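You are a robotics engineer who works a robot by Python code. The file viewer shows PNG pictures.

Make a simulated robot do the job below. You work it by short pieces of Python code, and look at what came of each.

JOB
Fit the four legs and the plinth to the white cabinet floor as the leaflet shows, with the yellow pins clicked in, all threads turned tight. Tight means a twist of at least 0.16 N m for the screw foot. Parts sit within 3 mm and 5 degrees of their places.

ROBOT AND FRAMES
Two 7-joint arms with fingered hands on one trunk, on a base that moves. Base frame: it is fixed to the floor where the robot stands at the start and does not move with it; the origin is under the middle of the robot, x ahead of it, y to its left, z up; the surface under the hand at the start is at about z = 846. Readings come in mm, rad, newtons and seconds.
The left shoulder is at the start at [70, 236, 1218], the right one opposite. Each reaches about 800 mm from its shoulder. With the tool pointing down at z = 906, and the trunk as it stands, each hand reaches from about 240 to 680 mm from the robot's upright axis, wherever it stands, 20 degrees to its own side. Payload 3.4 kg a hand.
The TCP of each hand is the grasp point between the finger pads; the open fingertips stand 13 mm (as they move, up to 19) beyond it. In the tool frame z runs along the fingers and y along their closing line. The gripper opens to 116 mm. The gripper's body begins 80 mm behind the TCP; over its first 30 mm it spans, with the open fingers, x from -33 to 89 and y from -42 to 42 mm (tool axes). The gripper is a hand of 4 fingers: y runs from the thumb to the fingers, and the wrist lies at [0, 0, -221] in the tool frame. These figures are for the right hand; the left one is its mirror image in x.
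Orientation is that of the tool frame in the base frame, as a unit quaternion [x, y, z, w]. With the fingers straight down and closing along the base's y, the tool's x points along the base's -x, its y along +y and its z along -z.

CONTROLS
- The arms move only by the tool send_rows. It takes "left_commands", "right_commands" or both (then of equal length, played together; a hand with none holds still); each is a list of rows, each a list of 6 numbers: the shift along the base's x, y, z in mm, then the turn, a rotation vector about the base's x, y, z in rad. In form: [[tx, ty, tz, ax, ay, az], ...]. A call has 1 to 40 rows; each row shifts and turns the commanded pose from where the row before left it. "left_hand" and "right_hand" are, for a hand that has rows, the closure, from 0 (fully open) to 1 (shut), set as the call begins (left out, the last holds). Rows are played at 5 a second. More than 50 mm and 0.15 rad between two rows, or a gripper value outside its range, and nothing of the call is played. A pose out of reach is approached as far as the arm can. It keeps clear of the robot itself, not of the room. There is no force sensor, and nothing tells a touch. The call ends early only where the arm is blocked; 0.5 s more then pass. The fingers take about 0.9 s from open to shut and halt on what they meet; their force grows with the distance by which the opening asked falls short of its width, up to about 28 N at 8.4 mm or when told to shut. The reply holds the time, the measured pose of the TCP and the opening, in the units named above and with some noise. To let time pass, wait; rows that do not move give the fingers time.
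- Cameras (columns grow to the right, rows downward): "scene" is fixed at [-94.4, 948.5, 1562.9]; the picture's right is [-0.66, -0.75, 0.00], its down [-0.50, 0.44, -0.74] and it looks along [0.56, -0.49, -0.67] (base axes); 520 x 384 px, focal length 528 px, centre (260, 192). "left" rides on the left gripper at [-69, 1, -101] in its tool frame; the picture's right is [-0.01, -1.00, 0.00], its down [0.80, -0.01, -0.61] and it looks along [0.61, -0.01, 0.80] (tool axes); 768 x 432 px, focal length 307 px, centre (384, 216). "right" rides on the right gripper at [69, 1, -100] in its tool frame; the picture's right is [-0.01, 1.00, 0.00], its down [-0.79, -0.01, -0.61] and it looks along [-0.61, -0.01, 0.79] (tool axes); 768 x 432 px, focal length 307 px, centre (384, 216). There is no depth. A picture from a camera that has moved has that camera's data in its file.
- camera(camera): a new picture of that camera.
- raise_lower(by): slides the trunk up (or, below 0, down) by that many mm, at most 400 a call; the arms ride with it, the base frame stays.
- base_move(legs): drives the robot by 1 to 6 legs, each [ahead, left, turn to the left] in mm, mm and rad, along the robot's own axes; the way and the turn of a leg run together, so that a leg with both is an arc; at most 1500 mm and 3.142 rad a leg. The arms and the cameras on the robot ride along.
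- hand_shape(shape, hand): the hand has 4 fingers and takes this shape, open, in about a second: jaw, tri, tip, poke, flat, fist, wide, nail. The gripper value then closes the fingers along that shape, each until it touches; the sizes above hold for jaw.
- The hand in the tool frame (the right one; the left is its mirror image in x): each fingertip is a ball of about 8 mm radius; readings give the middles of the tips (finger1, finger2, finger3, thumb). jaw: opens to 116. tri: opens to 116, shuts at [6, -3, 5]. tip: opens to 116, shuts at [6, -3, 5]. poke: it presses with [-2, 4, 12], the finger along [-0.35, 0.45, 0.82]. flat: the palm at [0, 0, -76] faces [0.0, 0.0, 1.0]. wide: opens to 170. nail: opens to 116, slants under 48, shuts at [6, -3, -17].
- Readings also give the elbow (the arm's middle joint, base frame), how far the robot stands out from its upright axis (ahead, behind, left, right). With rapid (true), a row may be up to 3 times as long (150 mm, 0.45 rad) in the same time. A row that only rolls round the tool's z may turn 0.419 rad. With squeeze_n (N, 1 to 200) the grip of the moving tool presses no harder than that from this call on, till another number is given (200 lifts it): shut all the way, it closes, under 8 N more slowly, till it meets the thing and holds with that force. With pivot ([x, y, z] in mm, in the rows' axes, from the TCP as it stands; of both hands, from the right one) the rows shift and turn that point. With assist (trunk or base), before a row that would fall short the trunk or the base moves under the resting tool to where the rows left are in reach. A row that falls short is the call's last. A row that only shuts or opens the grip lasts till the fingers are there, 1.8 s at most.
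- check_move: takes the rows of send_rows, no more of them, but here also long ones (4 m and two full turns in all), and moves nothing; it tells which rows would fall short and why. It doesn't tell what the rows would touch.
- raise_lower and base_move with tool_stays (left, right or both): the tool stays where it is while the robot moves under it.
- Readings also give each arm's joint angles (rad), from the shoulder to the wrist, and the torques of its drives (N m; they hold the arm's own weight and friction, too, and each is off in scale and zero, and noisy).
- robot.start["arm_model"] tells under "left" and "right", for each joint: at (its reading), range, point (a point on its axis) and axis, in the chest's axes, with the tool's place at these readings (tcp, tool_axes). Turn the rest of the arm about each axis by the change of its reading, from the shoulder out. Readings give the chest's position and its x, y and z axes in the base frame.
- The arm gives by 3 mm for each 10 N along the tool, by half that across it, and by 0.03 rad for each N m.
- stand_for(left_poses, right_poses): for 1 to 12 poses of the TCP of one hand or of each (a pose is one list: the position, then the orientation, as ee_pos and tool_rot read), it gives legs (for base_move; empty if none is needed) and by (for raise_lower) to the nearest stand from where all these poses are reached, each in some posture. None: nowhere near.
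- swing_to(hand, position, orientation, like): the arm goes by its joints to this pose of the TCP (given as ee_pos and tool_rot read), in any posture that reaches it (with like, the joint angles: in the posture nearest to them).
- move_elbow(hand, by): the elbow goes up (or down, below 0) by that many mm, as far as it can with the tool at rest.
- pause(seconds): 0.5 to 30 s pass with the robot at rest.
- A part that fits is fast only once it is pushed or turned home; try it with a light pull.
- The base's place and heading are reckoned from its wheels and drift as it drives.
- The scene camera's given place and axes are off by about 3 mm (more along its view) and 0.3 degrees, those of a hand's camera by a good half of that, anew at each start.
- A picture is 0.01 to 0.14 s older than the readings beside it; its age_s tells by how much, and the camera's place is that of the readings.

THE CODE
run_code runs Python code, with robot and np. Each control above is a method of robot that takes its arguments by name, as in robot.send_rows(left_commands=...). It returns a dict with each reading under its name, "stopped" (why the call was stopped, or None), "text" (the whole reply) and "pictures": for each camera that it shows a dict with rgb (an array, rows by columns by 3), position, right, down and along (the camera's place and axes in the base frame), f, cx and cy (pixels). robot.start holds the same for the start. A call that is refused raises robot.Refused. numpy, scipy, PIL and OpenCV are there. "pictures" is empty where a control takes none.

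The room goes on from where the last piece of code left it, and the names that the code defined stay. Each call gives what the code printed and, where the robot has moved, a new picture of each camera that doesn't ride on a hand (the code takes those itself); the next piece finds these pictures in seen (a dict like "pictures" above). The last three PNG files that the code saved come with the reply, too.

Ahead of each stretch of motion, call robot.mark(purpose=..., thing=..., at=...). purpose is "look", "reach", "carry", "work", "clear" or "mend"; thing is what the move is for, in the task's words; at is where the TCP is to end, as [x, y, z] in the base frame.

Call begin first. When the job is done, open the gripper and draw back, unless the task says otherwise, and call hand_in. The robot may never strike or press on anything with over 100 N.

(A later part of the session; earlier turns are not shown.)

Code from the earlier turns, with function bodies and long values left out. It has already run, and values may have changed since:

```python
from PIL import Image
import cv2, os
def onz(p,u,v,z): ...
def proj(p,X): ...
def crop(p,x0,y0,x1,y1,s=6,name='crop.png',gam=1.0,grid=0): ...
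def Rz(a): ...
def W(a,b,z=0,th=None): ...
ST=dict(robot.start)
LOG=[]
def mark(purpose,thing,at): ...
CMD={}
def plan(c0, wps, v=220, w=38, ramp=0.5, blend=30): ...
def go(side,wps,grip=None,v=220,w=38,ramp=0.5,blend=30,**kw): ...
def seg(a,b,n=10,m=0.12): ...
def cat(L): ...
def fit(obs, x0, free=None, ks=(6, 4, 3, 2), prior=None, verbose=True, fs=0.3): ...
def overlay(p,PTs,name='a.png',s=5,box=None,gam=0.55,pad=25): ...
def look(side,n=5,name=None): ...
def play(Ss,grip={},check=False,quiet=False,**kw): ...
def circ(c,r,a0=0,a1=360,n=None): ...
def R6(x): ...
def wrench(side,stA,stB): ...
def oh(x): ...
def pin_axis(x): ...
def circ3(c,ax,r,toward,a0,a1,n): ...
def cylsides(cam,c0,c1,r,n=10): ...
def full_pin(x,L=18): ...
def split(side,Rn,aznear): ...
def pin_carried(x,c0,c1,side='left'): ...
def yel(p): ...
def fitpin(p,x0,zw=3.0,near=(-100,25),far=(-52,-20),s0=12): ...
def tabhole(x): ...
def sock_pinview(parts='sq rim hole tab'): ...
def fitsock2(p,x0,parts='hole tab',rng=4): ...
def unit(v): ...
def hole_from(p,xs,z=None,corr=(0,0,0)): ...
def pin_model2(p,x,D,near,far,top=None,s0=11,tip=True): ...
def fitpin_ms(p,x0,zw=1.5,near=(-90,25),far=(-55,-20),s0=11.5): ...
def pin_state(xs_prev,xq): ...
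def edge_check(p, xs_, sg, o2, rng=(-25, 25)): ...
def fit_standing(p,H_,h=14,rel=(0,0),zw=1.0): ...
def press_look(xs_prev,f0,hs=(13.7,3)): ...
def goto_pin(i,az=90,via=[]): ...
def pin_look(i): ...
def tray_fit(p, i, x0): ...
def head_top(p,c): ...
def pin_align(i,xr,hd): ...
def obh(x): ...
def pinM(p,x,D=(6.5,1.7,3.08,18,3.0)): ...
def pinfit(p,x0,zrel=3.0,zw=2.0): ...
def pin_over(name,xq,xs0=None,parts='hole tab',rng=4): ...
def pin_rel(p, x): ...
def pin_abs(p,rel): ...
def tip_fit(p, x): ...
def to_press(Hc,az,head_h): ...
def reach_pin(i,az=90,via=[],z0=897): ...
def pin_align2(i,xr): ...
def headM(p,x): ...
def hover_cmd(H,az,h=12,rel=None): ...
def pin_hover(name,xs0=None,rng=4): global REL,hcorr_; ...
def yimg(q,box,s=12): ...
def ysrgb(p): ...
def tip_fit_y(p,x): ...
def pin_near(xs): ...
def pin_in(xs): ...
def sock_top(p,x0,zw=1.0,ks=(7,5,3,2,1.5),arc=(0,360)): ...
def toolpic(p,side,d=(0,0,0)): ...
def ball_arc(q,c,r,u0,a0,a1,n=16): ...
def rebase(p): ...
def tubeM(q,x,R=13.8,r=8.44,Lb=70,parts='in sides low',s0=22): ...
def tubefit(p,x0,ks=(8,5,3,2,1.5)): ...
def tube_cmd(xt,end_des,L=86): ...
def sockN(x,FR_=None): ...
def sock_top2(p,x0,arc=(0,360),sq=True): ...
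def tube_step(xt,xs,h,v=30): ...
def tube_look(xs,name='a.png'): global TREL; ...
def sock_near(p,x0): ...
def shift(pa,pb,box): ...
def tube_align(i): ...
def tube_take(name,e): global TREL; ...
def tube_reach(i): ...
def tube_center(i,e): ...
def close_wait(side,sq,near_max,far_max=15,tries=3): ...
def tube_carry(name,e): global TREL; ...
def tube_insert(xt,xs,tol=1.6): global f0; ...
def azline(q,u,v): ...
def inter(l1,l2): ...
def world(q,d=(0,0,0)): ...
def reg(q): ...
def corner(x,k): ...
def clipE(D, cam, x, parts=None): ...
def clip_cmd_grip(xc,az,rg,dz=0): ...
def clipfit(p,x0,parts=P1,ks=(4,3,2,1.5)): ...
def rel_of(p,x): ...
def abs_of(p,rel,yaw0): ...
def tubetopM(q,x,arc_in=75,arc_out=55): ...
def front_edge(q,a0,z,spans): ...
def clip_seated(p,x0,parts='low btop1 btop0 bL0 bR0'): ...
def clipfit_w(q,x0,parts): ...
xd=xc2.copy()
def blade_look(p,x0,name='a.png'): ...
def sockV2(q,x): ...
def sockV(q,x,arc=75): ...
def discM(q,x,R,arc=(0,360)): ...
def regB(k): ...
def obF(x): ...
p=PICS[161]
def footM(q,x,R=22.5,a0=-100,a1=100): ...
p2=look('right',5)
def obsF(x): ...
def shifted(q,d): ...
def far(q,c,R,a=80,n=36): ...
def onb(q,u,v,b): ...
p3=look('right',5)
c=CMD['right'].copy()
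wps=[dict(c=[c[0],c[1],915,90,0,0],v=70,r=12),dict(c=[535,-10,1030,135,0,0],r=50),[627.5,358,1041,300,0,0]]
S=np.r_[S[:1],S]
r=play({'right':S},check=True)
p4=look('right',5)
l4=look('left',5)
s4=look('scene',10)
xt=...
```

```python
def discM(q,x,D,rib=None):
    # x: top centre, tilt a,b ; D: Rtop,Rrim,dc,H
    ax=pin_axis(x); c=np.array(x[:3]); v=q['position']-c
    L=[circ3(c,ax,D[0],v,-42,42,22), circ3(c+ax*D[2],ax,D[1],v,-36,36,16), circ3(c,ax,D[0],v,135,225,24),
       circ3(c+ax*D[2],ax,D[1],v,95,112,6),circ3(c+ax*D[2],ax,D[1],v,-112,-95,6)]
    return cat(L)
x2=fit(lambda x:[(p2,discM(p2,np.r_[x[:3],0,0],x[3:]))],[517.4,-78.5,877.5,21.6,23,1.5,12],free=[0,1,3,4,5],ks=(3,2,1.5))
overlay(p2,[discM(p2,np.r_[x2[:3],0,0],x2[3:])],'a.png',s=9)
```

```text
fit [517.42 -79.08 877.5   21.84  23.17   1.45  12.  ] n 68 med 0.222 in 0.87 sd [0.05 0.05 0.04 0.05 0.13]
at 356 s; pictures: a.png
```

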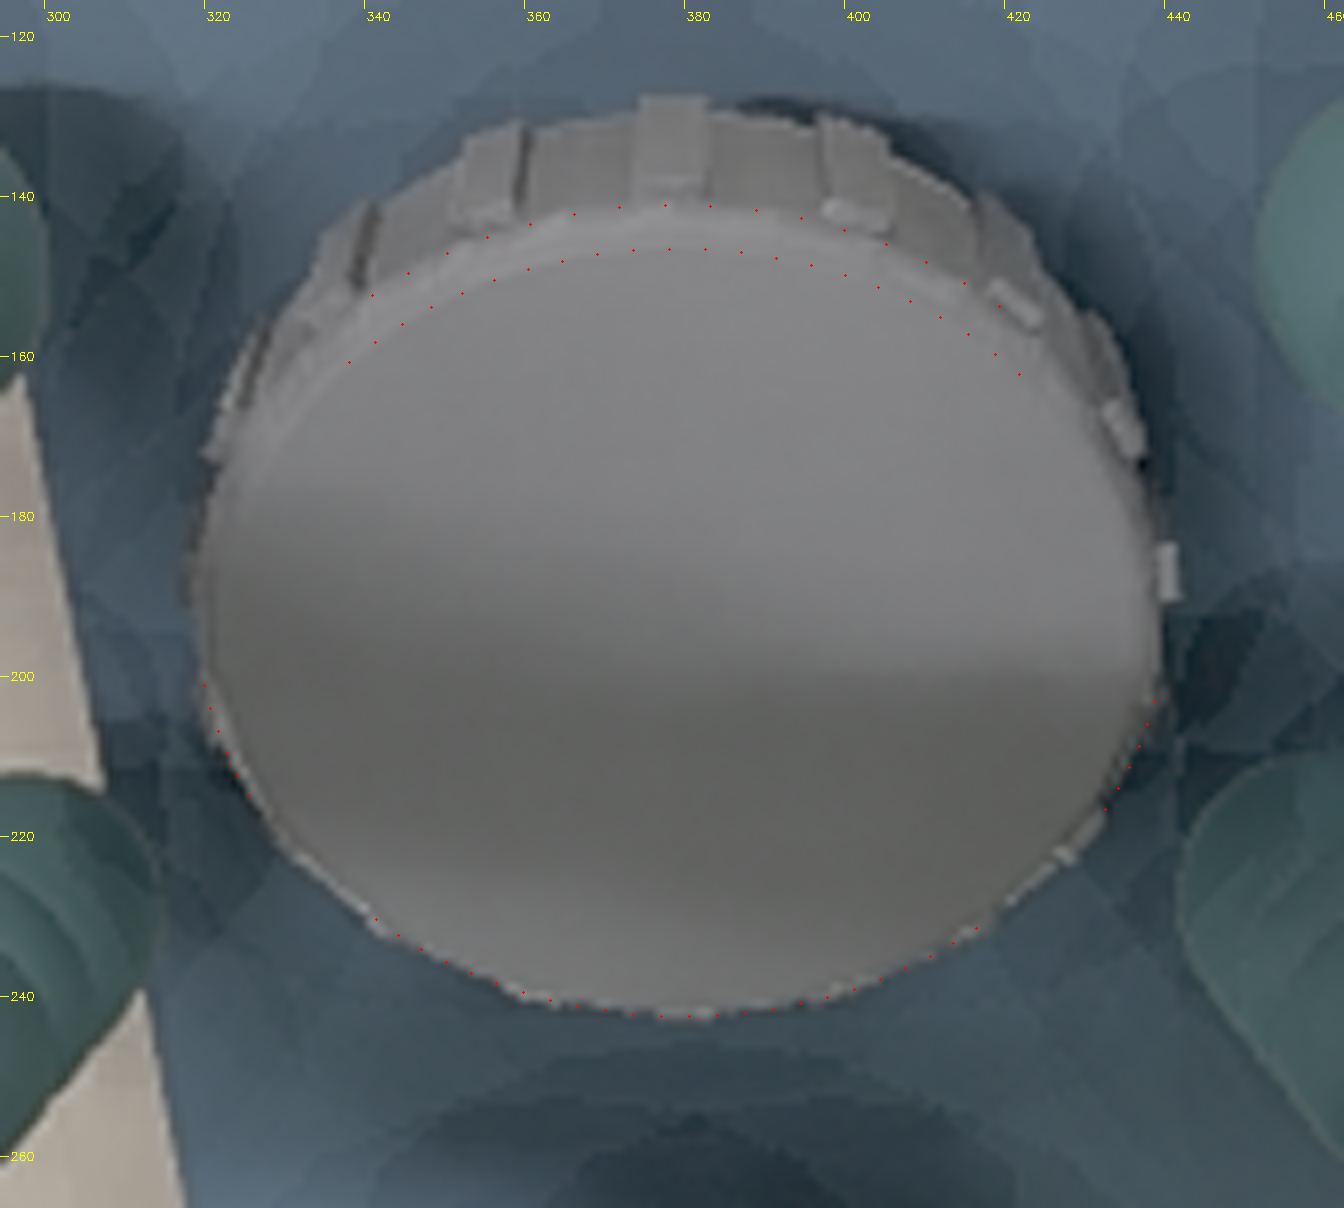

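```python
def discR(q,x,D,ribs=True):
    # x: top centre(3), yaw, tilt a, tilt b ; D: Rtop,Rrim,dc,H,Rrib,w,d0,d1
    Rm=R6(x); c=np.array(x[:3]); ax=-Rm[:,2]; v=q['position']-c; vl=Rm.T@v; av=np.degrees(np.arctan2(vl[1],vl[0]))
    L=[circ3(c,ax,D[0],v,-42,42,22), circ3(c,ax,D[0],v,145,215,16)]
    P=lambda ang,r,t,d:c+Rm@(Rz(np.radians(ang))@np.array([r,t,-d]))
    h=D[5]/2
    for k in range(16):
        a=22.5*k; rel=(a-av+180)%360-180
        if abs(rel)<30:
            L+=[seg(P(a,D[4],-h,D[7]),P(a,D[4],h,D[7]),4,0.25),seg(P(a,D[4],-h,D[6]),P(a,D[4],h,D[6]),3,0.25)]
            s=-1 if rel>0 else 1
            L+=[seg(P(a,D[4],s*h,D[6]),P(a,D[4],s*h,D[7]),4,0.2)]
        if 78<abs(rel)<102:
            s=1 if rel>0 else -1
            L+=[seg(P(a,D[4],-h,D[6]),P(a,D[4],h,D[6]),4,0.2),seg(P(a,D[1],s*h,D[6]),P(a,D[4],s*h,D[6]),2,0.4)]
        rel2=(a+11.25-av+180)%360-180
        if abs(rel2)<25:
            L+=[seg(P(a+7,D[1],0,D[3]),P(a+15.5,D[1],0,D[3]),3,0.1),seg(P(a+7,D[1],0,D[2]),P(a+15.5,D[1],0,D[2]),3,0.1)]
        if 95<abs(rel2)<112: L+=[seg(P(a+7,D[1],0,D[2]),P(a+15.5,D[1],0,D[2]),4,0.1)]
    return cat(L)
D0=np.array([21.8,23.1,1.45,12.3,23.9,3.3,1.8,11.5])
def obsD(x): return [(p2,discR(p2,np.r_[x[:4],0,0],x[4:]))]
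x2=fit(obsD,np.r_[517.42,-79.08,877.5,0,D0],free=[0,1,3,4,5,6,7,8,9,10,11],ks=(2,1.5,1.2))
DD=x2[4:]
overlay(p2,[discR(p2,np.r_[x2[:4],0,0],DD)],'b.png',s=9)
xd=fit(lambda x:[(p4,discR(p4,x,DD))],[627.5,358,1042.5,210,0,0],ks=(4,3,2,1.5,1.2))
overlay(p4,[discR(p4,xd,DD)],'a.png',s=9)
print(fit(lambda x:[(p3,discR(p3,x,DD))],[517.3,-78.6,877.5,0,0,0],ks=(4,3,2,1.5,1.2)),p3['cmd'])
```

```text
Traceback (most recent call last):
  File "code213", line 24, in <module>
    x2=fit(obsD,np.r_[517.42,-79.08,877.5,0,D0],free=[0,1,3,4,5,6,7,8,9,10,11],ks=(2,1.5,1.2))
  File "code15", line 56, in fit
    s=least_squares(res,x[free],loss='cauchy',f_scale=max(fs,k*0.15)); x[free]=s.x
  File "code15", line 53, in res
    r=[(((proj(p,PT[0])-e)*n).sum(1))[ok] for (p,PT),(e,n,ok) in zip(obs(xx),E)]
          ~~~~~~~~~~~~~^~
ValueError: operands could not be broadcast together with shapes (106,2) (103,2)
at 356 s; pictures: none, as the robot has not moved
```

```python
def discR(q,x,D,xr=None):
    Rm=R6(x); c=np.array(x[:3]); ax=-Rm[:,2]; v=q['position']-c
    xr=x if xr is None else xr
    vl=R6(xr).T@(q['position']-xr[:3]); av=np.degrees(np.arctan2(vl[1],vl[0]))
    L=[circ3(c,ax,D[0],v,-42,42,22), circ3(c,ax,D[0],v,145,215,16)]
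    P=lambda ang,r,t,d:c+Rm@(Rz(np.radians(ang))@np.array([r,t,-d]))
    h=D[5]/2
    for k in range(16):
        a=22.5*k; rel=(a-av+180)%360-180
        if abs(rel)<30:
            L+=[seg(P(a,D[4],-h,D[7]),P(a,D[4],h,D[7]),4,0.25),seg(P(a,D[4],-h,D[6]),P(a,D[4],h,D[6]),3,0.25)]
            s=-1 if rel>0 else 1
            L+=[seg(P(a,D[4],s*h,D[6]),P(a,D[4],s*h,D[7]),4,0.2)]
        if 78<abs(rel)<102:
            s=1 if rel>0 else -1
            L+=[seg(P(a,D[4],-h,D[6]),P(a,D[4],h,D[6]),4,0.2),seg(P(a,D[1],s*h,D[6]),P(a,D[4],s*h,D[6]),2,0.4)]
        rel2=(a+11.25-av+180)%360-180
        if abs(rel2)<25:
            L+=[seg(P(a+7,D[1],0,D[3]),P(a+15.5,D[1],0,D[3]),3,0.1),seg(P(a+7,D[1],0,D[2]),P(a+15.5,D[1],0,D[2]),3,0.1)]
        if 95<abs(rel2)<112: L+=[seg(P(a+7,D[1],0,D[2]),P(a+15.5,D[1],0,D[2]),4,0.1)]
    return cat(L)
xr=np.array([517.42,-79.08,877.5,0,0,0])
x2=fit(lambda x:[(p2,discR(p2,np.r_[x[:4],0,0],x[4:],xr))],np.r_[xr[:4],D0],free=[0,1,3,4,5,6,7,8,9,10,11],ks=(2,1.5,1.2))
DD=x2[4:]
overlay(p2,[discR(p2,np.r_[x2[:4],0,0],DD)],'b.png',s=9)
def fitdisc(q,x0,ks=(4,3,2,1.5,1.2),**kw):
    x0=np.array(x0,float); return fit(lambda x:[(q,discR(q,x,DD,x0))],x0,ks=ks,**kw)
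xd=fitdisc(p4,[627.5,358,1042.5,210,0,0])
overlay(p4,[discR(p4,xd,DD)],'a.png',s=9)
fitdisc(p3,[517.3,-78.6,877.5,0,0,0]);print(p3['cmd'])
```

```text
fit [517.31 -79.   877.5   -0.07  21.74  23.11   1.33  11.87  23.38   3.11   2.83  13.04] n 94 med 0.185 in 0.86 sd [0.04 0.04 0.15 0.04 0.05 0.14 0.21 0.05 0.11 0.13 0.18]
fit [ 627.73  358.2  1043.49  208.28    1.29    1.63] n 94 med 0.298 in 0.82 sd [0.08 0.11 0.22 0.39 0.41 0.5 ]
fit [517.52 -78.42 878.1   -0.52  -0.52   2.22] n 92 med 0.334 in 0.86 sd [0.1  0.14 0.3  0.33 0.39 0.72]
[517.3 -78.6 876.2  90.    0.    0. ]
at 356 s; pictures: b.png, a.png
```

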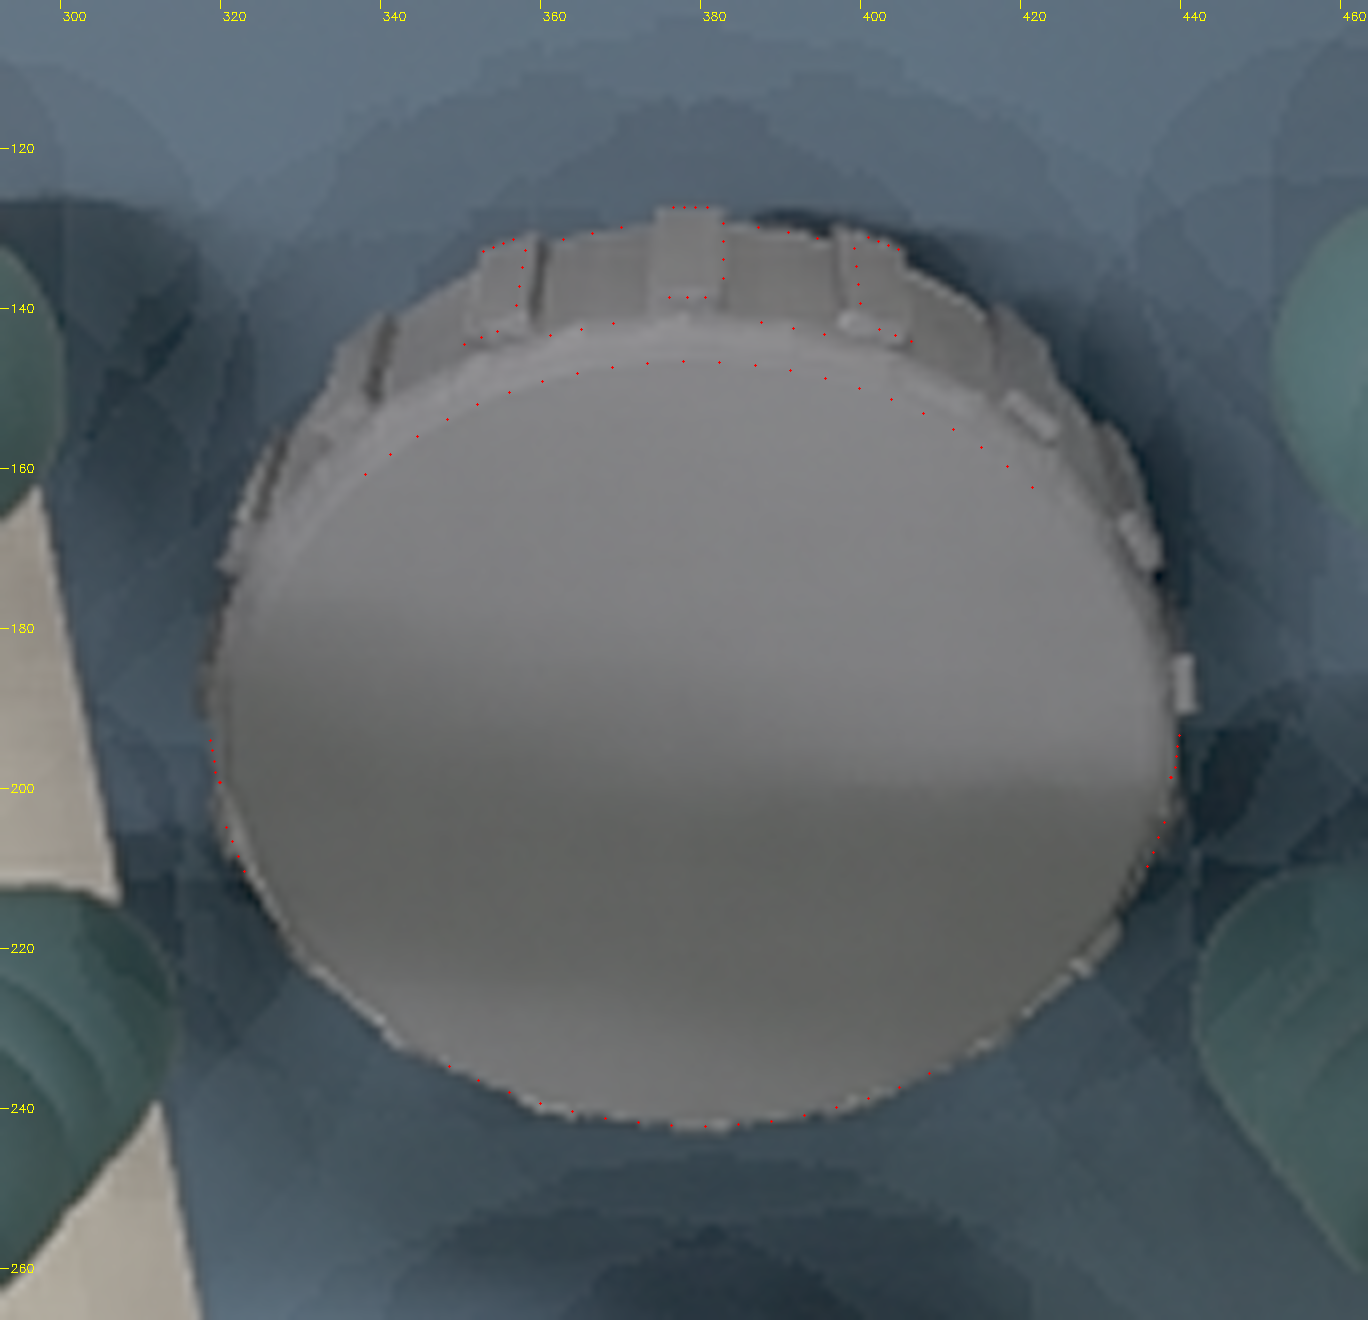

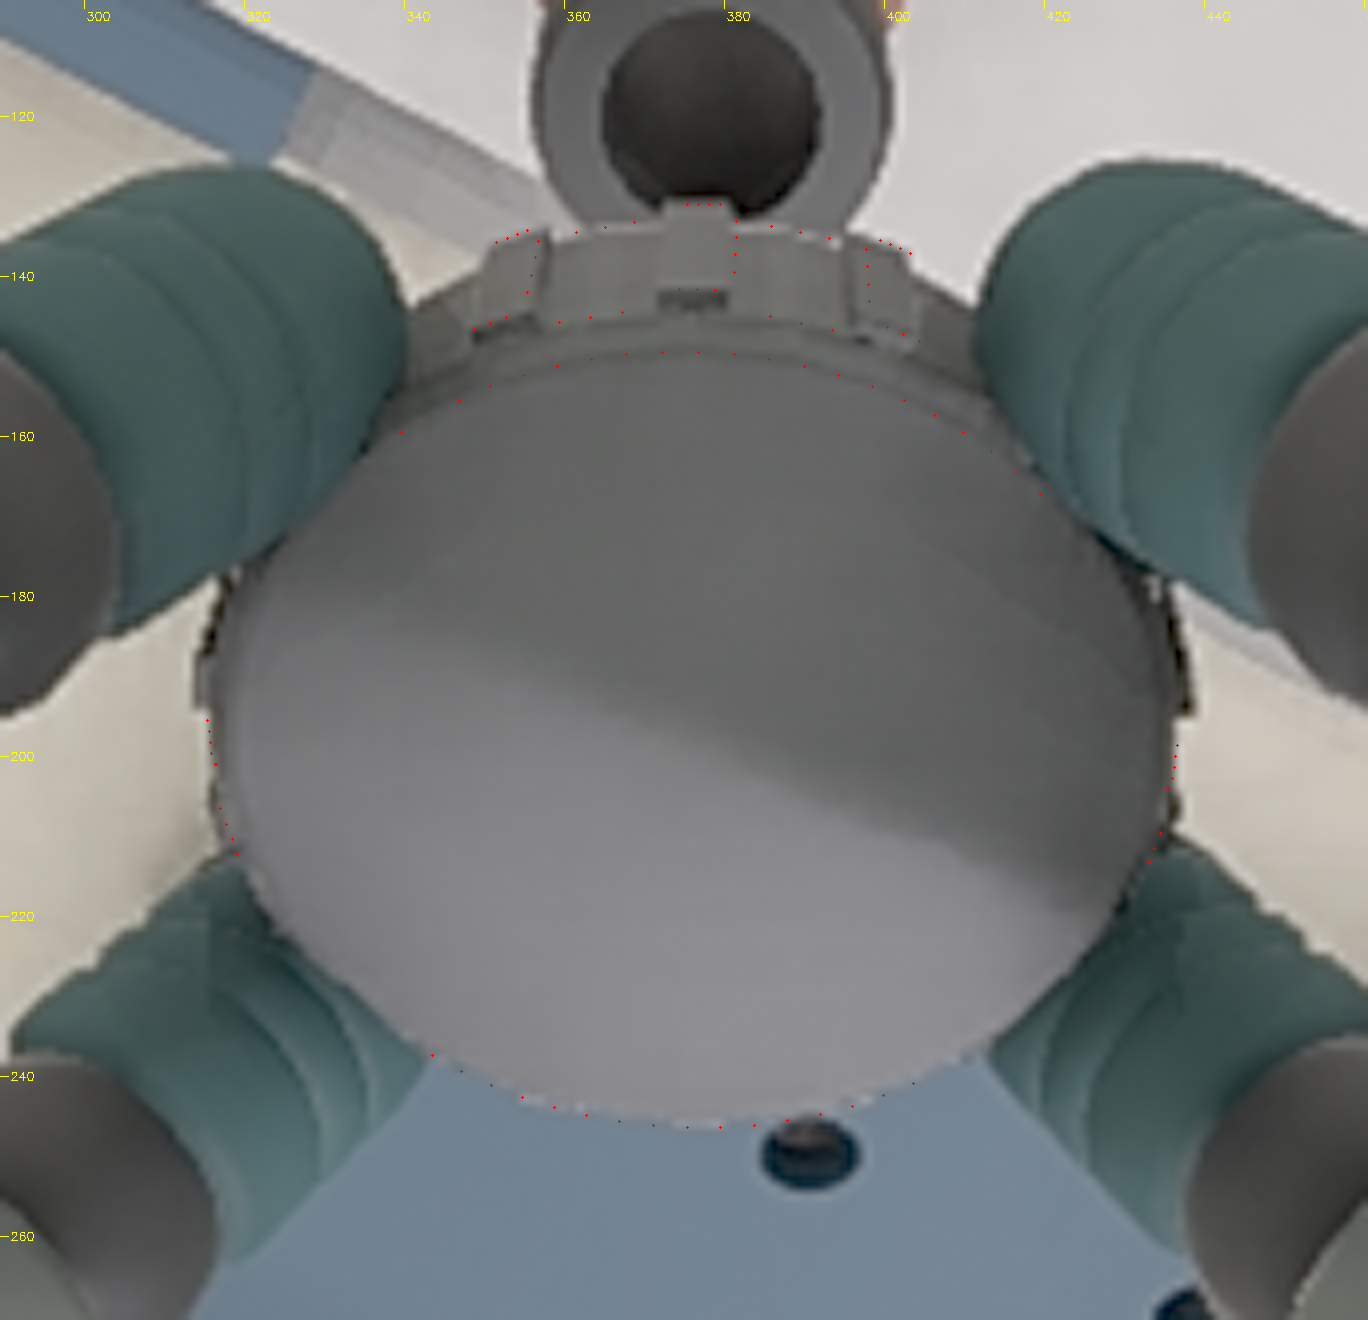

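```python
def overlay2(q,PTs,name,s=9,pad=12,gam=0.6):
    uv=np.concatenate([proj(q,PT[0]) for PT in PTs]); H,Wd=q['f32'].shape[:2]
    box=[max(0,int(uv[:,0].min())-pad),max(0,int(uv[:,1].min())-pad),min(Wd,int(uv[:,0].max())+pad),min(H,int(uv[:,1].max())+pad)]
    s=min(s,max(1,int(1300/max(box[2]-box[0],box[3]-box[1]))))
    im=crop(q,*box,s=s,name=None,gam=gam,grid=20); cols=[(255,0,0),(0,255,0),(0,255,255),(255,0,255)]
    for j,PT in enumerate(PTs):
        for u,v in proj(q,PT[0]): cv2.circle(im,(int((u-box[0]+.5)*s),int((v-box[1]+.5)*s)),2,cols[j%4],-1)
    if name: Image.fromarray(im).save(name)
    return im
D0=np.array([21.74,23.11,1.33,11.87,24.0,3.2,1.5,11.0])
x2=fit(lambda x:[(p2,discR(p2,np.r_[x[:4],0,0],x[4:],xr))],np.r_[517.35,-79.0,877.5,0,D0],free=[0,1,3,4,5,6,7,8,9,10,11],ks=(1.2,1.0,1.0))
DD=x2[4:]
overlay2(p2,[discR(p2,np.r_[x2[:4],0,0],DD)],'b.png')
xd=fitdisc(p4,[627.7,358.2,1043.3,208.5,0,0],ks=(2,1.5,1.2,1))
overlay2(p4,[discR(p4,xd,DD)],'a.png')
fitdisc(p3,[517.3,-78.6,877.8,0,0,0],ks=(2,1.5,1.2,1));fitdisc(p,[516.2,-80.5,877,0,0,0],ks=(3,2,1.5,1.2,1));
```

```text
fit [517.4  -78.99 877.5    0.77  21.75  23.15   1.3   11.84  24.24   3.54   0.82  10.71] n 85 med 0.137 in 0.91 sd [0.03 0.03 0.11 0.03 0.04 0.1  0.15 0.03 0.1  0.09 0.12]
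fit [ 627.69  358.44 1043.04  209.25    1.23    1.09] n 88 med 0.323 in 0.83 sd [0.12 0.16 0.34 0.37 0.48 0.56]
fit [517.71 -78.83 877.21   0.21  -1.73   1.5 ] n 84 med 0.282 in 0.88 sd [0.08 0.15 0.3  0.48 0.37 0.55]
fit [516.62 -79.44 879.65   1.78  -0.3    0.24] n 84 med 0.232 in 0.88 sd [0.08 0.1  0.25 0.25 0.32 0.57]
at 356 s; pictures: b.png, a.png
```

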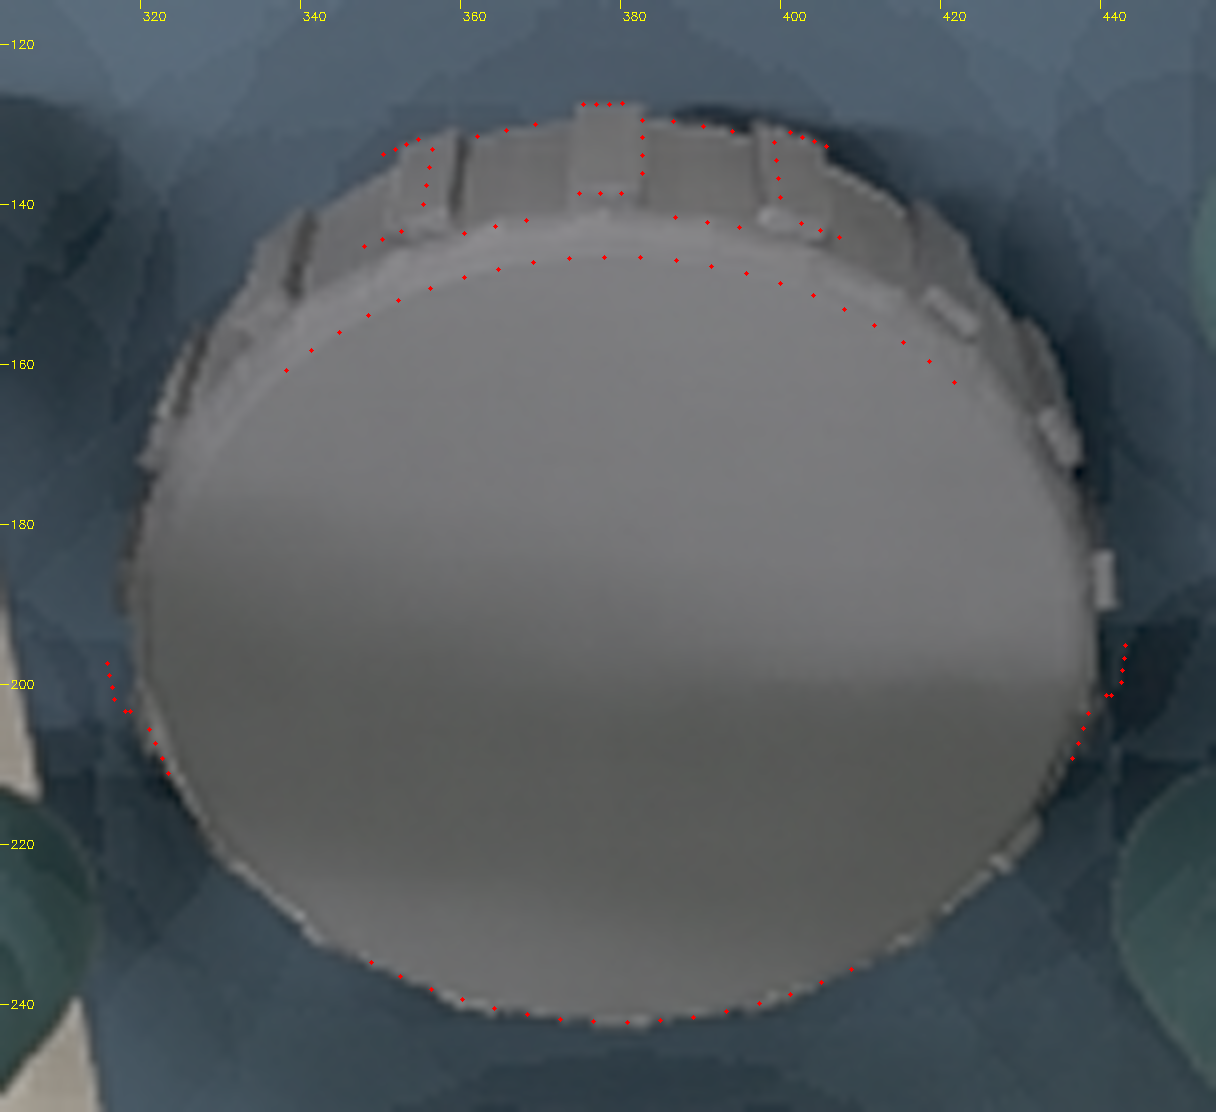

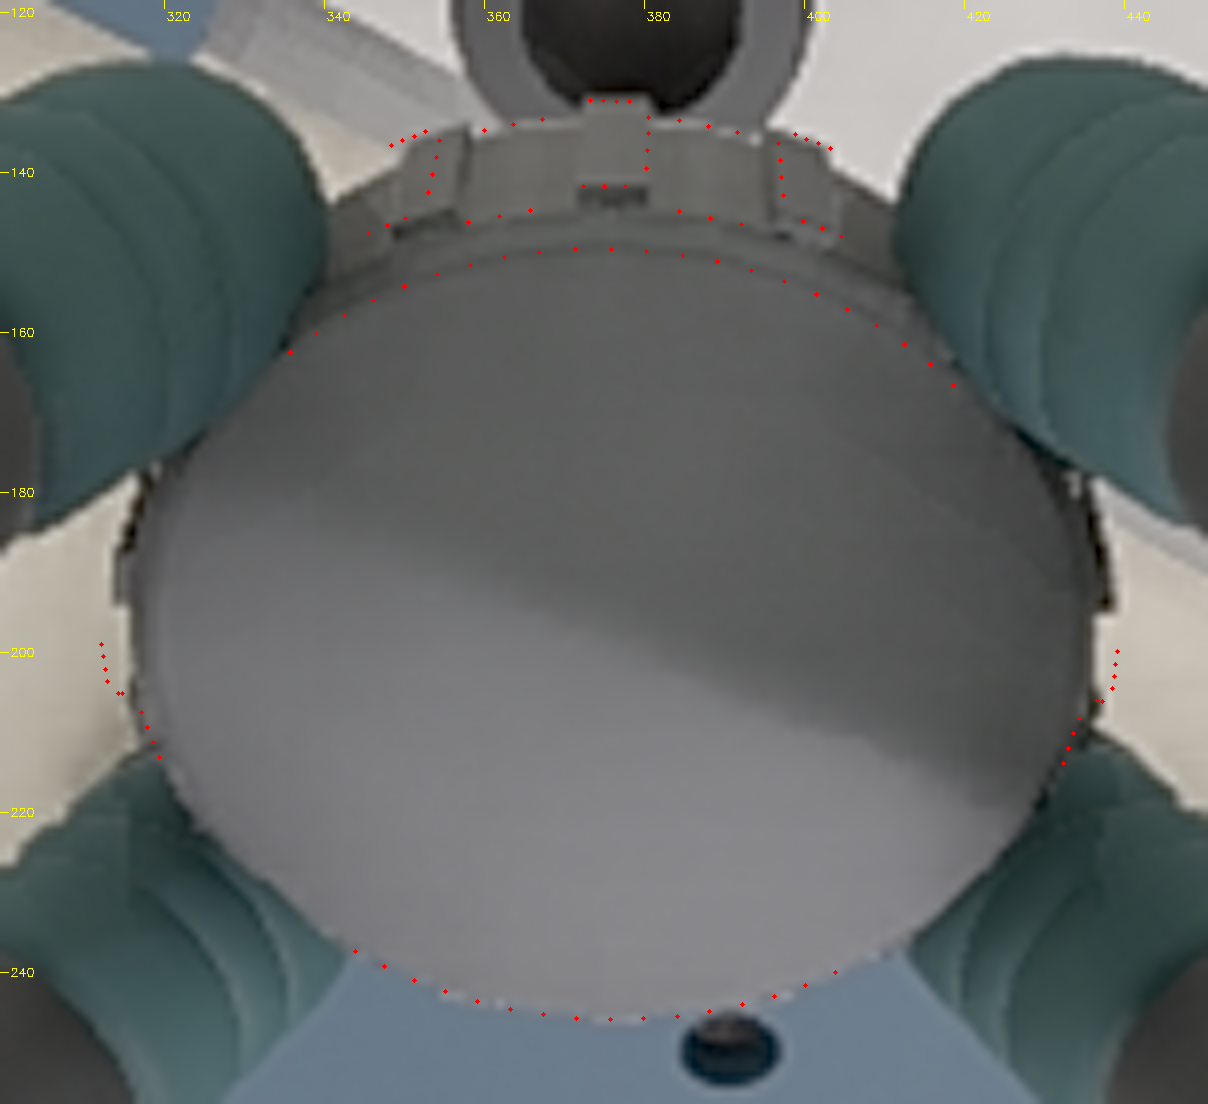

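```python
def discR(q,x,D,xr=None):
    Rm=R6(x); c=np.array(x[:3]); ax=-Rm[:,2]; v=q['position']-c
    xr=x if xr is None else xr
    vl=R6(xr).T@(q['position']-xr[:3]); av=np.degrees(np.arctan2(vl[1],vl[0]))
    L=[circ3(c,ax,D[0],v,-42,42,22), circ3(c,ax,D[0],v,145,215,16)]
    P=lambda ang,r,t,d:c+Rm@(Rz(np.radians(ang))@np.array([r,t,-d]))
    h=D[5]/2
    for k in range(18):
        a=20*k; rel=(a-av+180)%360-180
        if abs(rel)<30:
            L+=[seg(P(a,D[4],-h,D[7]),P(a,D[4],h,D[7]),4,0.25),seg(P(a,D[4],-h,D[6]),P(a,D[4],h,D[6]),3,0.25)]
            if abs(rel)<10: L+=[seg(P(a,D[4],s*h,D[6]),P(a,D[4],s*h,D[7]),4,0.2) for s in (1,-1)]
        if 72<abs(rel)<92:
            s=1 if rel>0 else -1
            L+=[seg(P(a,D[4],-h,D[6]),P(a,D[4],h,D[6]),5,0.2),seg(P(a,D[1],s*h,D[6]),P(a,D[4],s*h,D[6]),4,0.4)]
        rel2=(a+10-av+180)%360-180
        if abs(rel2)<25:
            L+=[seg(P(a+6,D[1],0,D[3]),P(a+14,D[1],0,D[3]),3,0.1),seg(P(a+6,D[1],0,D[2]),P(a+14,D[1],0,D[2]),3,0.1)]
        if 82<abs(rel2)<102: L+=[seg(P(a+6,D[1],0,D[2]),P(a+14,D[1],0,D[2]),4,0.1)]
    return cat(L)
xr=np.array([517.42,-79.08,877.5,90,0,0])
D0=np.array([21.74,23.11,1.33,11.87,24.0,3.3,1.5,11.0])
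x2=fit(lambda x:[(p2,discR(p2,np.r_[x[:4],0,0],x[4:],xr))],np.r_[517.35,-79.0,877.5,90,D0],free=[0,1,3,4,5,6,7,8,9,10,11],ks=(1.5,1.2,1.0))
DD=x2[4:]
overlay2(p2,[discR(p2,np.r_[x2[:4],0,0],DD)],'b.png')
xd=fitdisc(p4,[627.7,358.2,1043.3,299,0,0],ks=(2,1.5,1.2,1))
overlay2(p4,[discR(p4,xd,DD)],'a.png')
fitdisc(p3,[517.3,-78.6,877.8,90,0,0],ks=(2,1.5,1.2,1));fitdisc(p,[516.2,-80.5,877,90,0,0],ks=(3,2,1.5,1.2,1));
```

```text
fit [517.29 -79.   877.5   90.08  21.73  23.13   1.4   11.89  24.06   3.16   2.31  11.16] n 98 med 0.154 in 0.97 sd [0.03 0.04 0.08 0.03 0.04 0.13 0.16 0.04 0.08 0.09 0.14]
fit [ 627.55  358.12 1043.69  299.03    0.69    0.15] n 99 med 0.163 in 0.91 sd [0.04 0.05 0.1  0.15 0.17 0.22]
fit [517.3  -78.61 877.95  88.85  -0.16   0.52] n 98 med 0.171 in 0.96 sd [0.04 0.07 0.12 0.14 0.16 0.24]
fit [516.24 -79.88 878.42  90.1   -0.62   0.18] n 98 med 0.264 in 0.88 sd [0.07 0.12 0.31 0.3  0.41 0.75]
at 356 s; pictures: b.png, a.png
```

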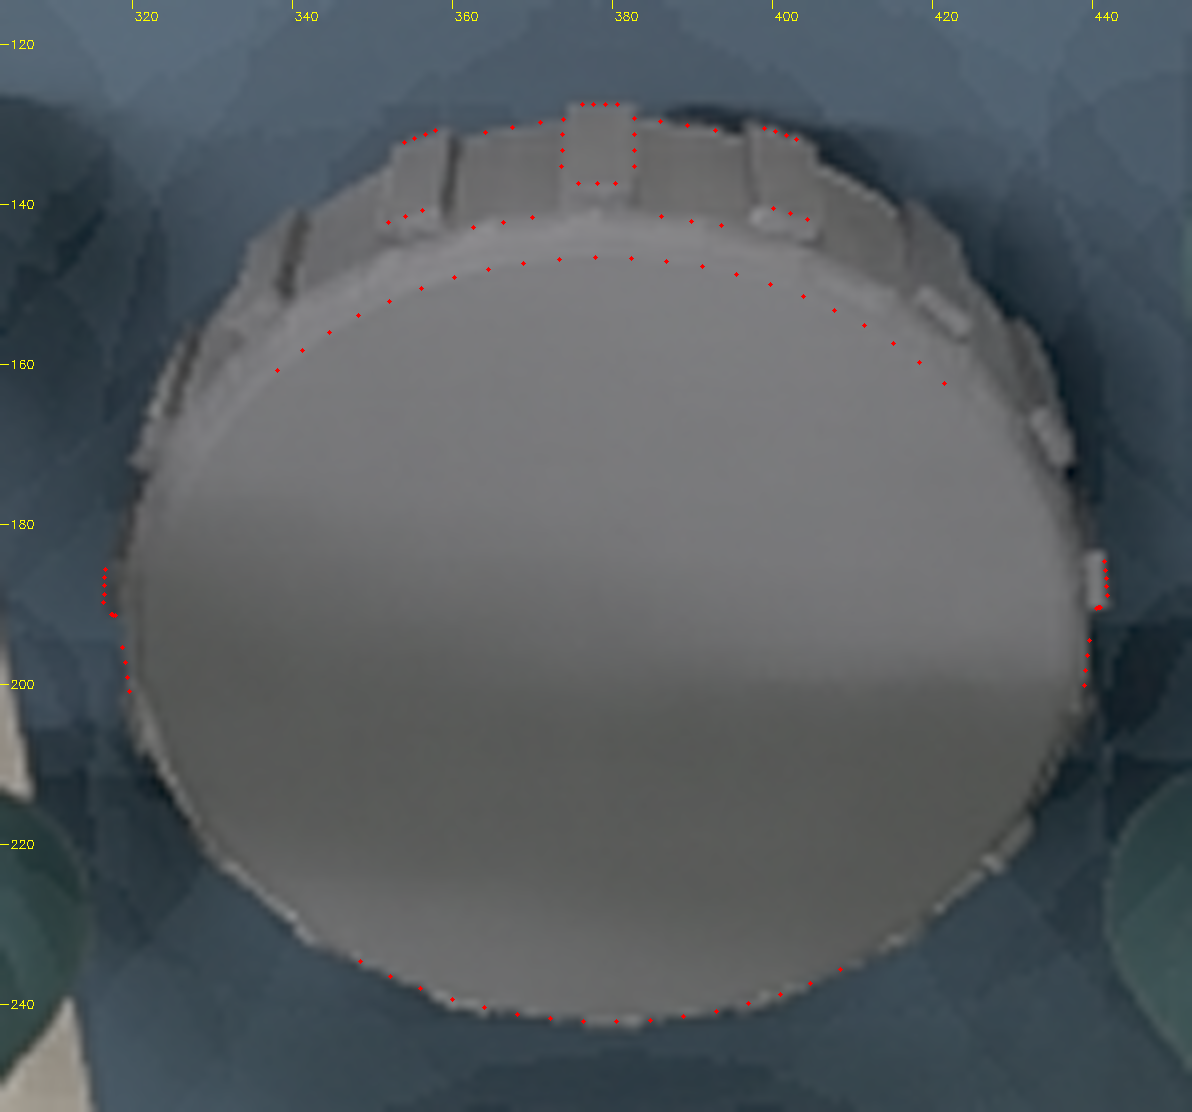

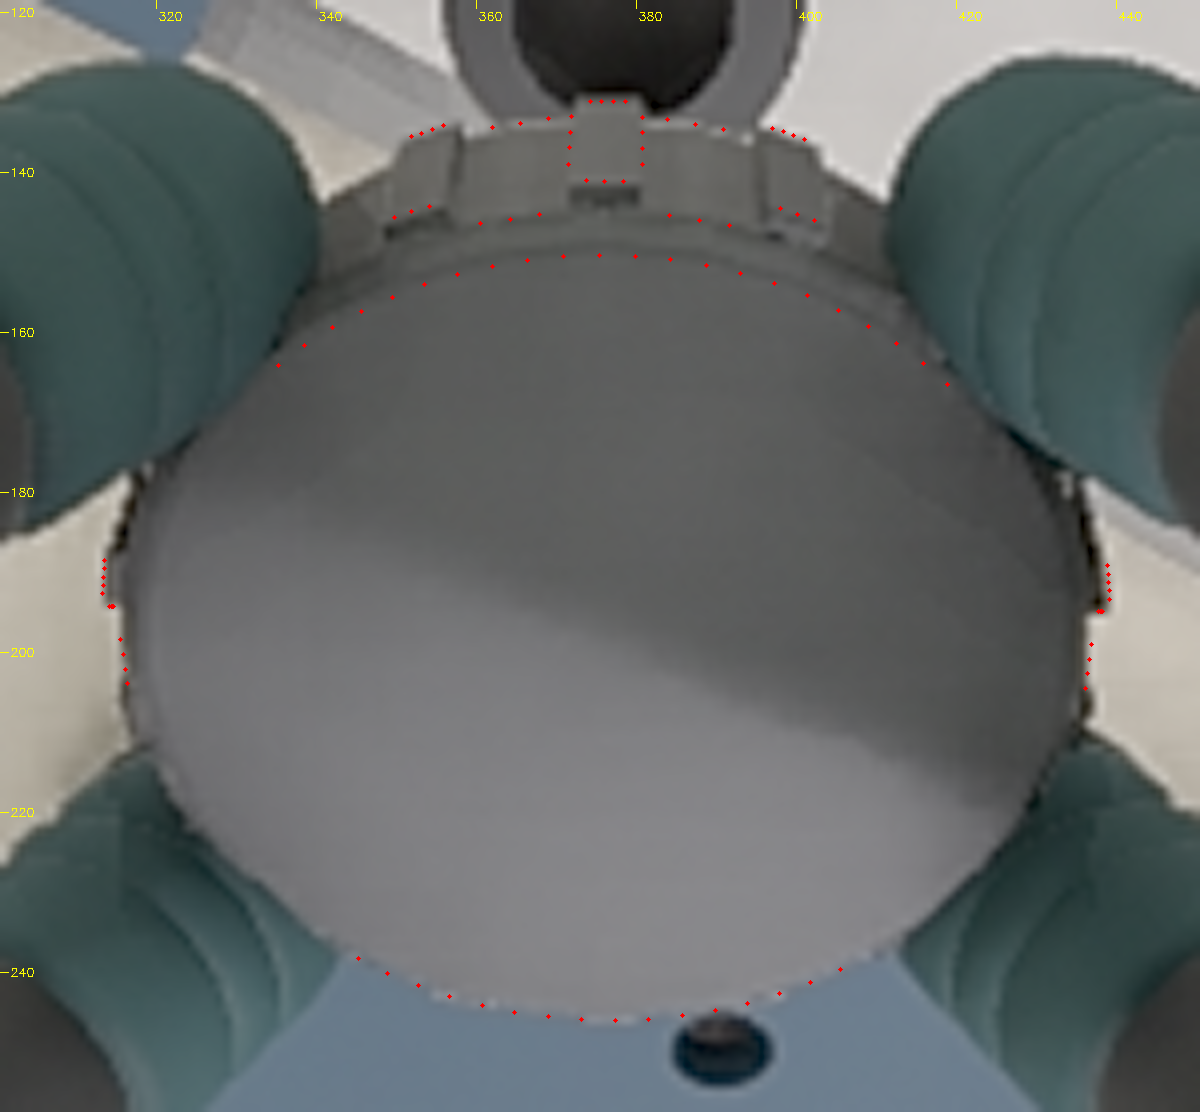

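```python
relF=rel_of(p4,xd); print(np.round(relF[0],2))
mark('carry','screw foot',W(627.6,358,989))
go('right',[[627.6,358,989,300,0,0]],v=110,ramp=0.45)
f0=LOG[-1]
p5=look('right',5); l5=look('left',8); s5=look('scene',10)
a=crop(l5,470,300,550,390,s=9,name=None,gam=0.6,grid=10); b=crop(s5,195,125,255,192,s=12,name=None,gam=0.7,grid=10)
Image.fromarray(np.hstack([a[:804],b[:804]])).save('b.png')
crop(p5,280,40,480,260,s=5,name='a.png',gam=0.6,grid=20)
```

```text
[-0.08 -0.11 -2.69]
right cmd [627.6 358.  989.  300.    0.    0. ] meas-cmd [-2.8  0.7 -1.4] rot [-0.02  0.16  0.1 ] grip 28.1 t 357.4
   q [1.539, -0.141, -1.546, 0.887, 1.527, -1.571, -2.639] tau [14.99, 0.32, 5.15, 0.77, -0.03, 0.15, -0.14]
pic 168 right off [-3.5  0.8 -1.5] rot [-0.06  0.05  0.06]
pic 169 left off [-1.4 -0.2  0.2] rot [-0.01 -0.16 -0.04]
at 357 s; pictures: scene, b.png, a.png
```

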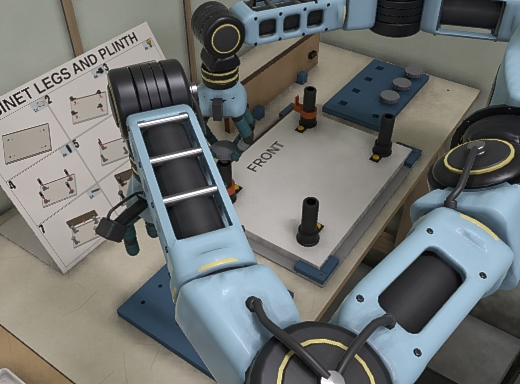

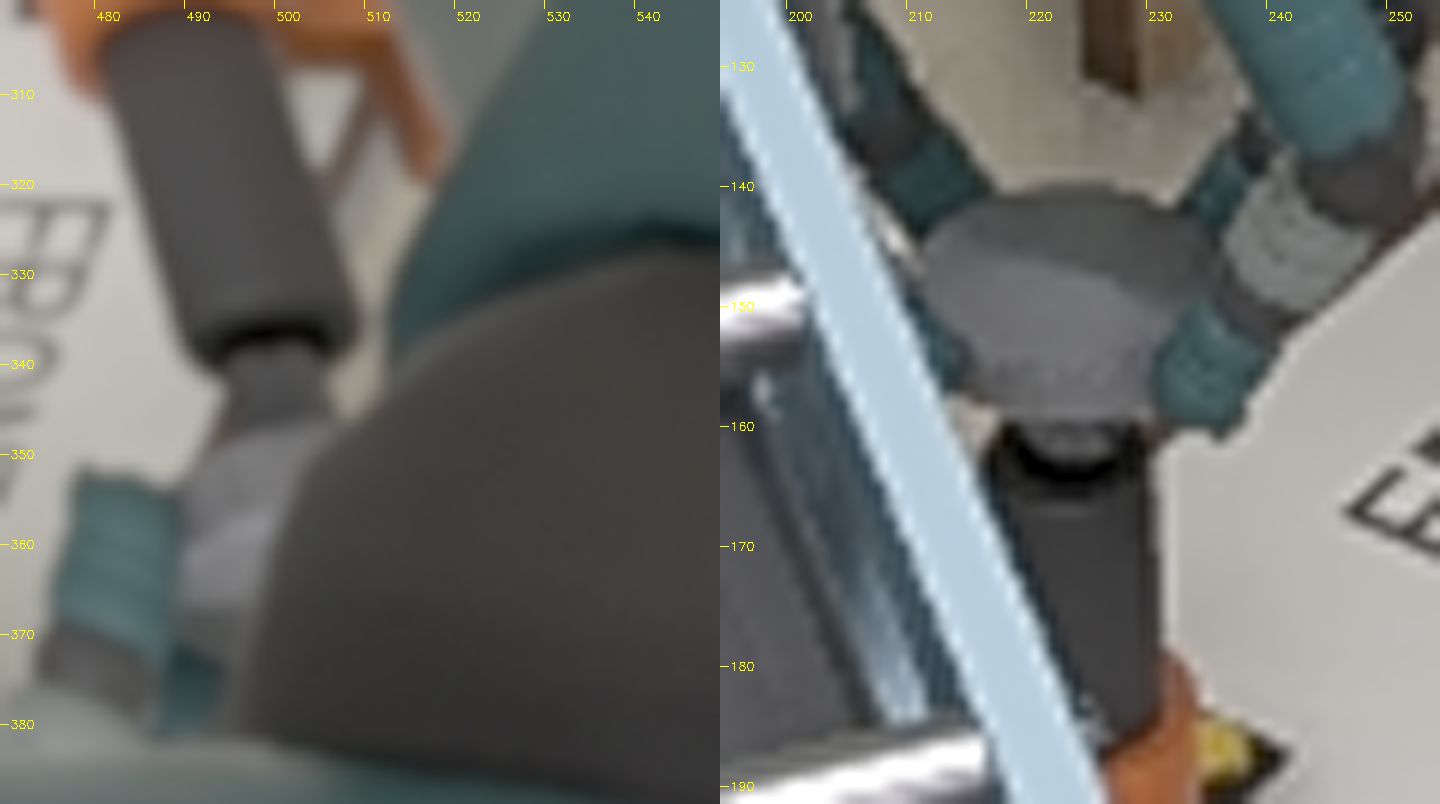

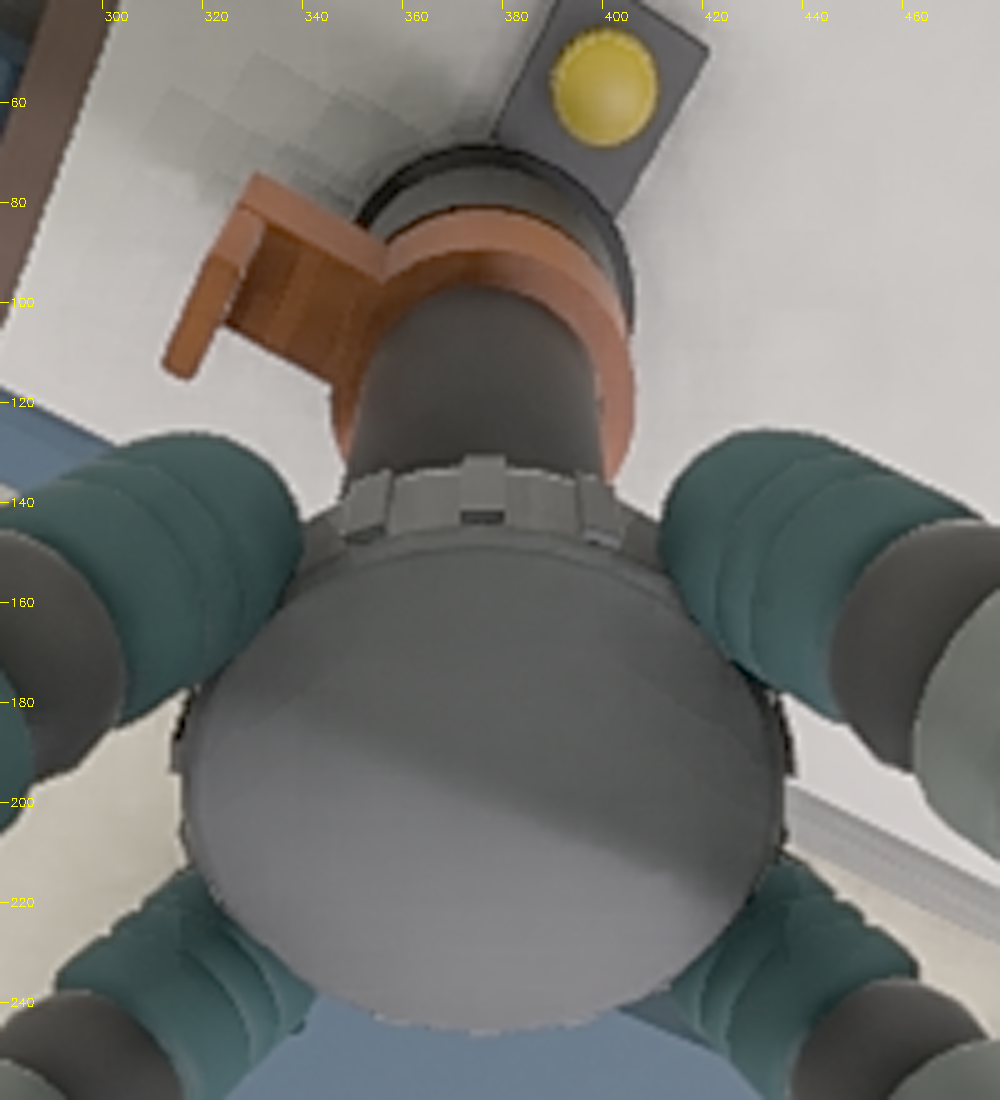

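```python
def anchor(q,x,ph,arc=60):
    # socket base rim and pin head; x socket centre on board, ph: pin offset a,b,z,r, base r, base z
    c=np.array(x[:3]); v=q['position']-c; ax=np.array([0,0,-1.])
    return cat([circ3(c+[0,0,ph[5]],ax,ph[4],v,-arc,arc,30),circ(c+ph[:3],ph[3],0,360,36)])
pc=onz(p4,399.5,44.5,870); print(pc, onz(p5,400.5,57,870))
print(onz(p4,379,54.2,866),onz(p5,377,68,866))
```

```text
[627.956 326.431 870.   ] [629.746 326.521 870.   ]
[638.173 340.761 866.   ] [639.311 340.335 866.   ]
at 357 s; pictures: none, as the robot has not moved
```

```python
def anch(q,x):
    # x: socket top centre (3), pin centre a,b ; 
    v=q['position']-np.array(x[:3]); a=np.degrees(np.arctan2(v[1],v[0]))
    return cat([circ(np.array(x[:3])-[0,0,20],21.1,a-55,a+55,22),circ(np.r_[x[3],x[4],x[2]-20+x[6]],x[5],0,360,36)])
A4=fit(lambda x:[(p4,anch(p4,x))],[627.6,358,891.5,628,326.4,7.2,0],free=[0,1,3,4,5],ks=(4,3,2,1.5))
def obsA(d): return [(p5,anch(p5,A4+np.r_[d,d[:2],0,0]))]
d=fit(obsA,[1.5,0,0],ks=(4,3,2,1.5))
overlay2(p5,[anch(p5,A4+np.r_[d,d[:2],0,0])],'a.png')
print('tube top now',xt+d)
xd5=fitdisc(p5,abs_of(p5,relF,299),ks=(1.5,1.2,1))
# tube sides
def tsides(q,x,z0=908,z1=935): return cat(cylsides(q['position'],np.r_[x[:2],z0],np.r_[x[:2],z1],13.9,12))
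```

```text
fit [628.25 358.26 891.5  627.88 326.5    6.4    0.  ] n 57 med 0.068 in 1.0 sd [0.04 0.03 0.02 0.02 0.01]
fit [ 1.76  0.17 -1.03] n 58 med 0.084 in 1.0 sd [0.05 0.06 0.38]
tube top now [629.421 358.584 955.707]
fit [627.79 358.01 991.97 298.96   0.88   0.11] n 98 med 0.242 in 0.92 sd [0.07 0.08 0.18 0.22 0.27 0.35]
at 357 s; pictures: a.png
```

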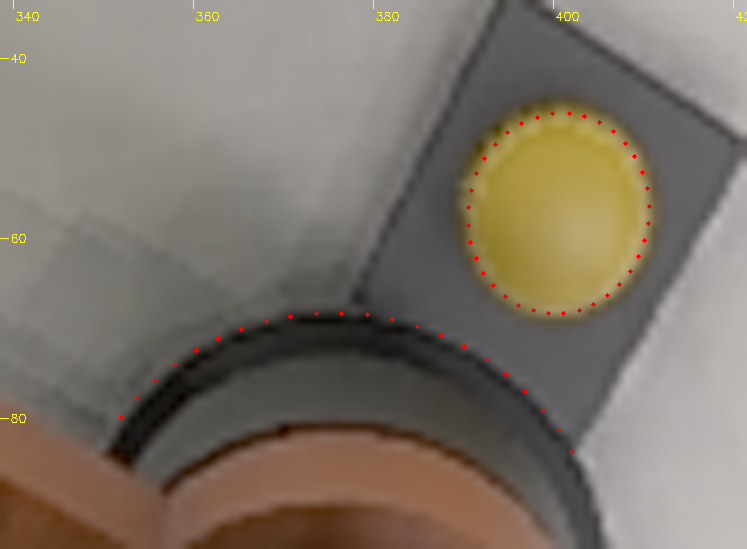

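```python
mark('carry','screw foot',W(629.3,358.1,978))
go('right',[dict(c=[629.3,358.1,986,300,0,0],r=1),[629.3,358.1,978,300,0,0]],v=16,ramp=0.3)
print('F',np.round(wrench('right',f0,LOG[-1]),1))
def side_views(name='b.png',lbox=(470,300,550,390),sbox=(195,125,255,192)):
    l=look('left',8); s=look('scene',10)
    a=crop(l,*lbox,s=9,name=None,gam=0.6,grid=10); b=crop(s,*sbox,s=12,name=None,gam=0.7,grid=10)
    h=min(len(a),len(b)); Image.fromarray(np.hstack([a[:h],b[:h]])).save(name); return l,s
p6=look('right',5); l6,s6=side_views()
d=fit(lambda d:[(p6,anch(p6,A4+np.r_[d,d[:2],0,0]))],[1.5,0,-1],ks=(4,3,2,1.5))
xd6=fitdisc(p6,abs_of(p6,relF,299),ks=(3,2,1.5,1.2,1))
```

```text
right cmd [629.3 358.1 978.  300.    0.    0. ] meas-cmd [-2.2 -0.3  1.5] rot [ 0.07  0.09 -0.01] grip 27.9 t 359.3
   q [1.522, -0.154, -1.552, 0.857, 1.515, -1.557, -2.656] tau [12.39, 0.03, 3.95, 0.05, -0.04, 0.07, -0.12]
F [-0.  -0.2 -5.6]
pic 171 right off [-2.9  0.4  2. ] rot [-0.02 -0.   -0.03]
pic 172 left off [-1.8 -0.3  0.3] rot [-0.01 -0.17 -0.04]
fit [ 0.71  0.32 -3.36] n 58 med 0.118 in 0.84 sd [0.09 0.09 0.55]
fit [629.53 358.09 981.26 298.79   0.84   0.09] n 101 med 0.202 in 0.95 sd [0.04 0.06 0.12 0.15 0.2  0.25]
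at 359 s; pictures: scene, b.png
```

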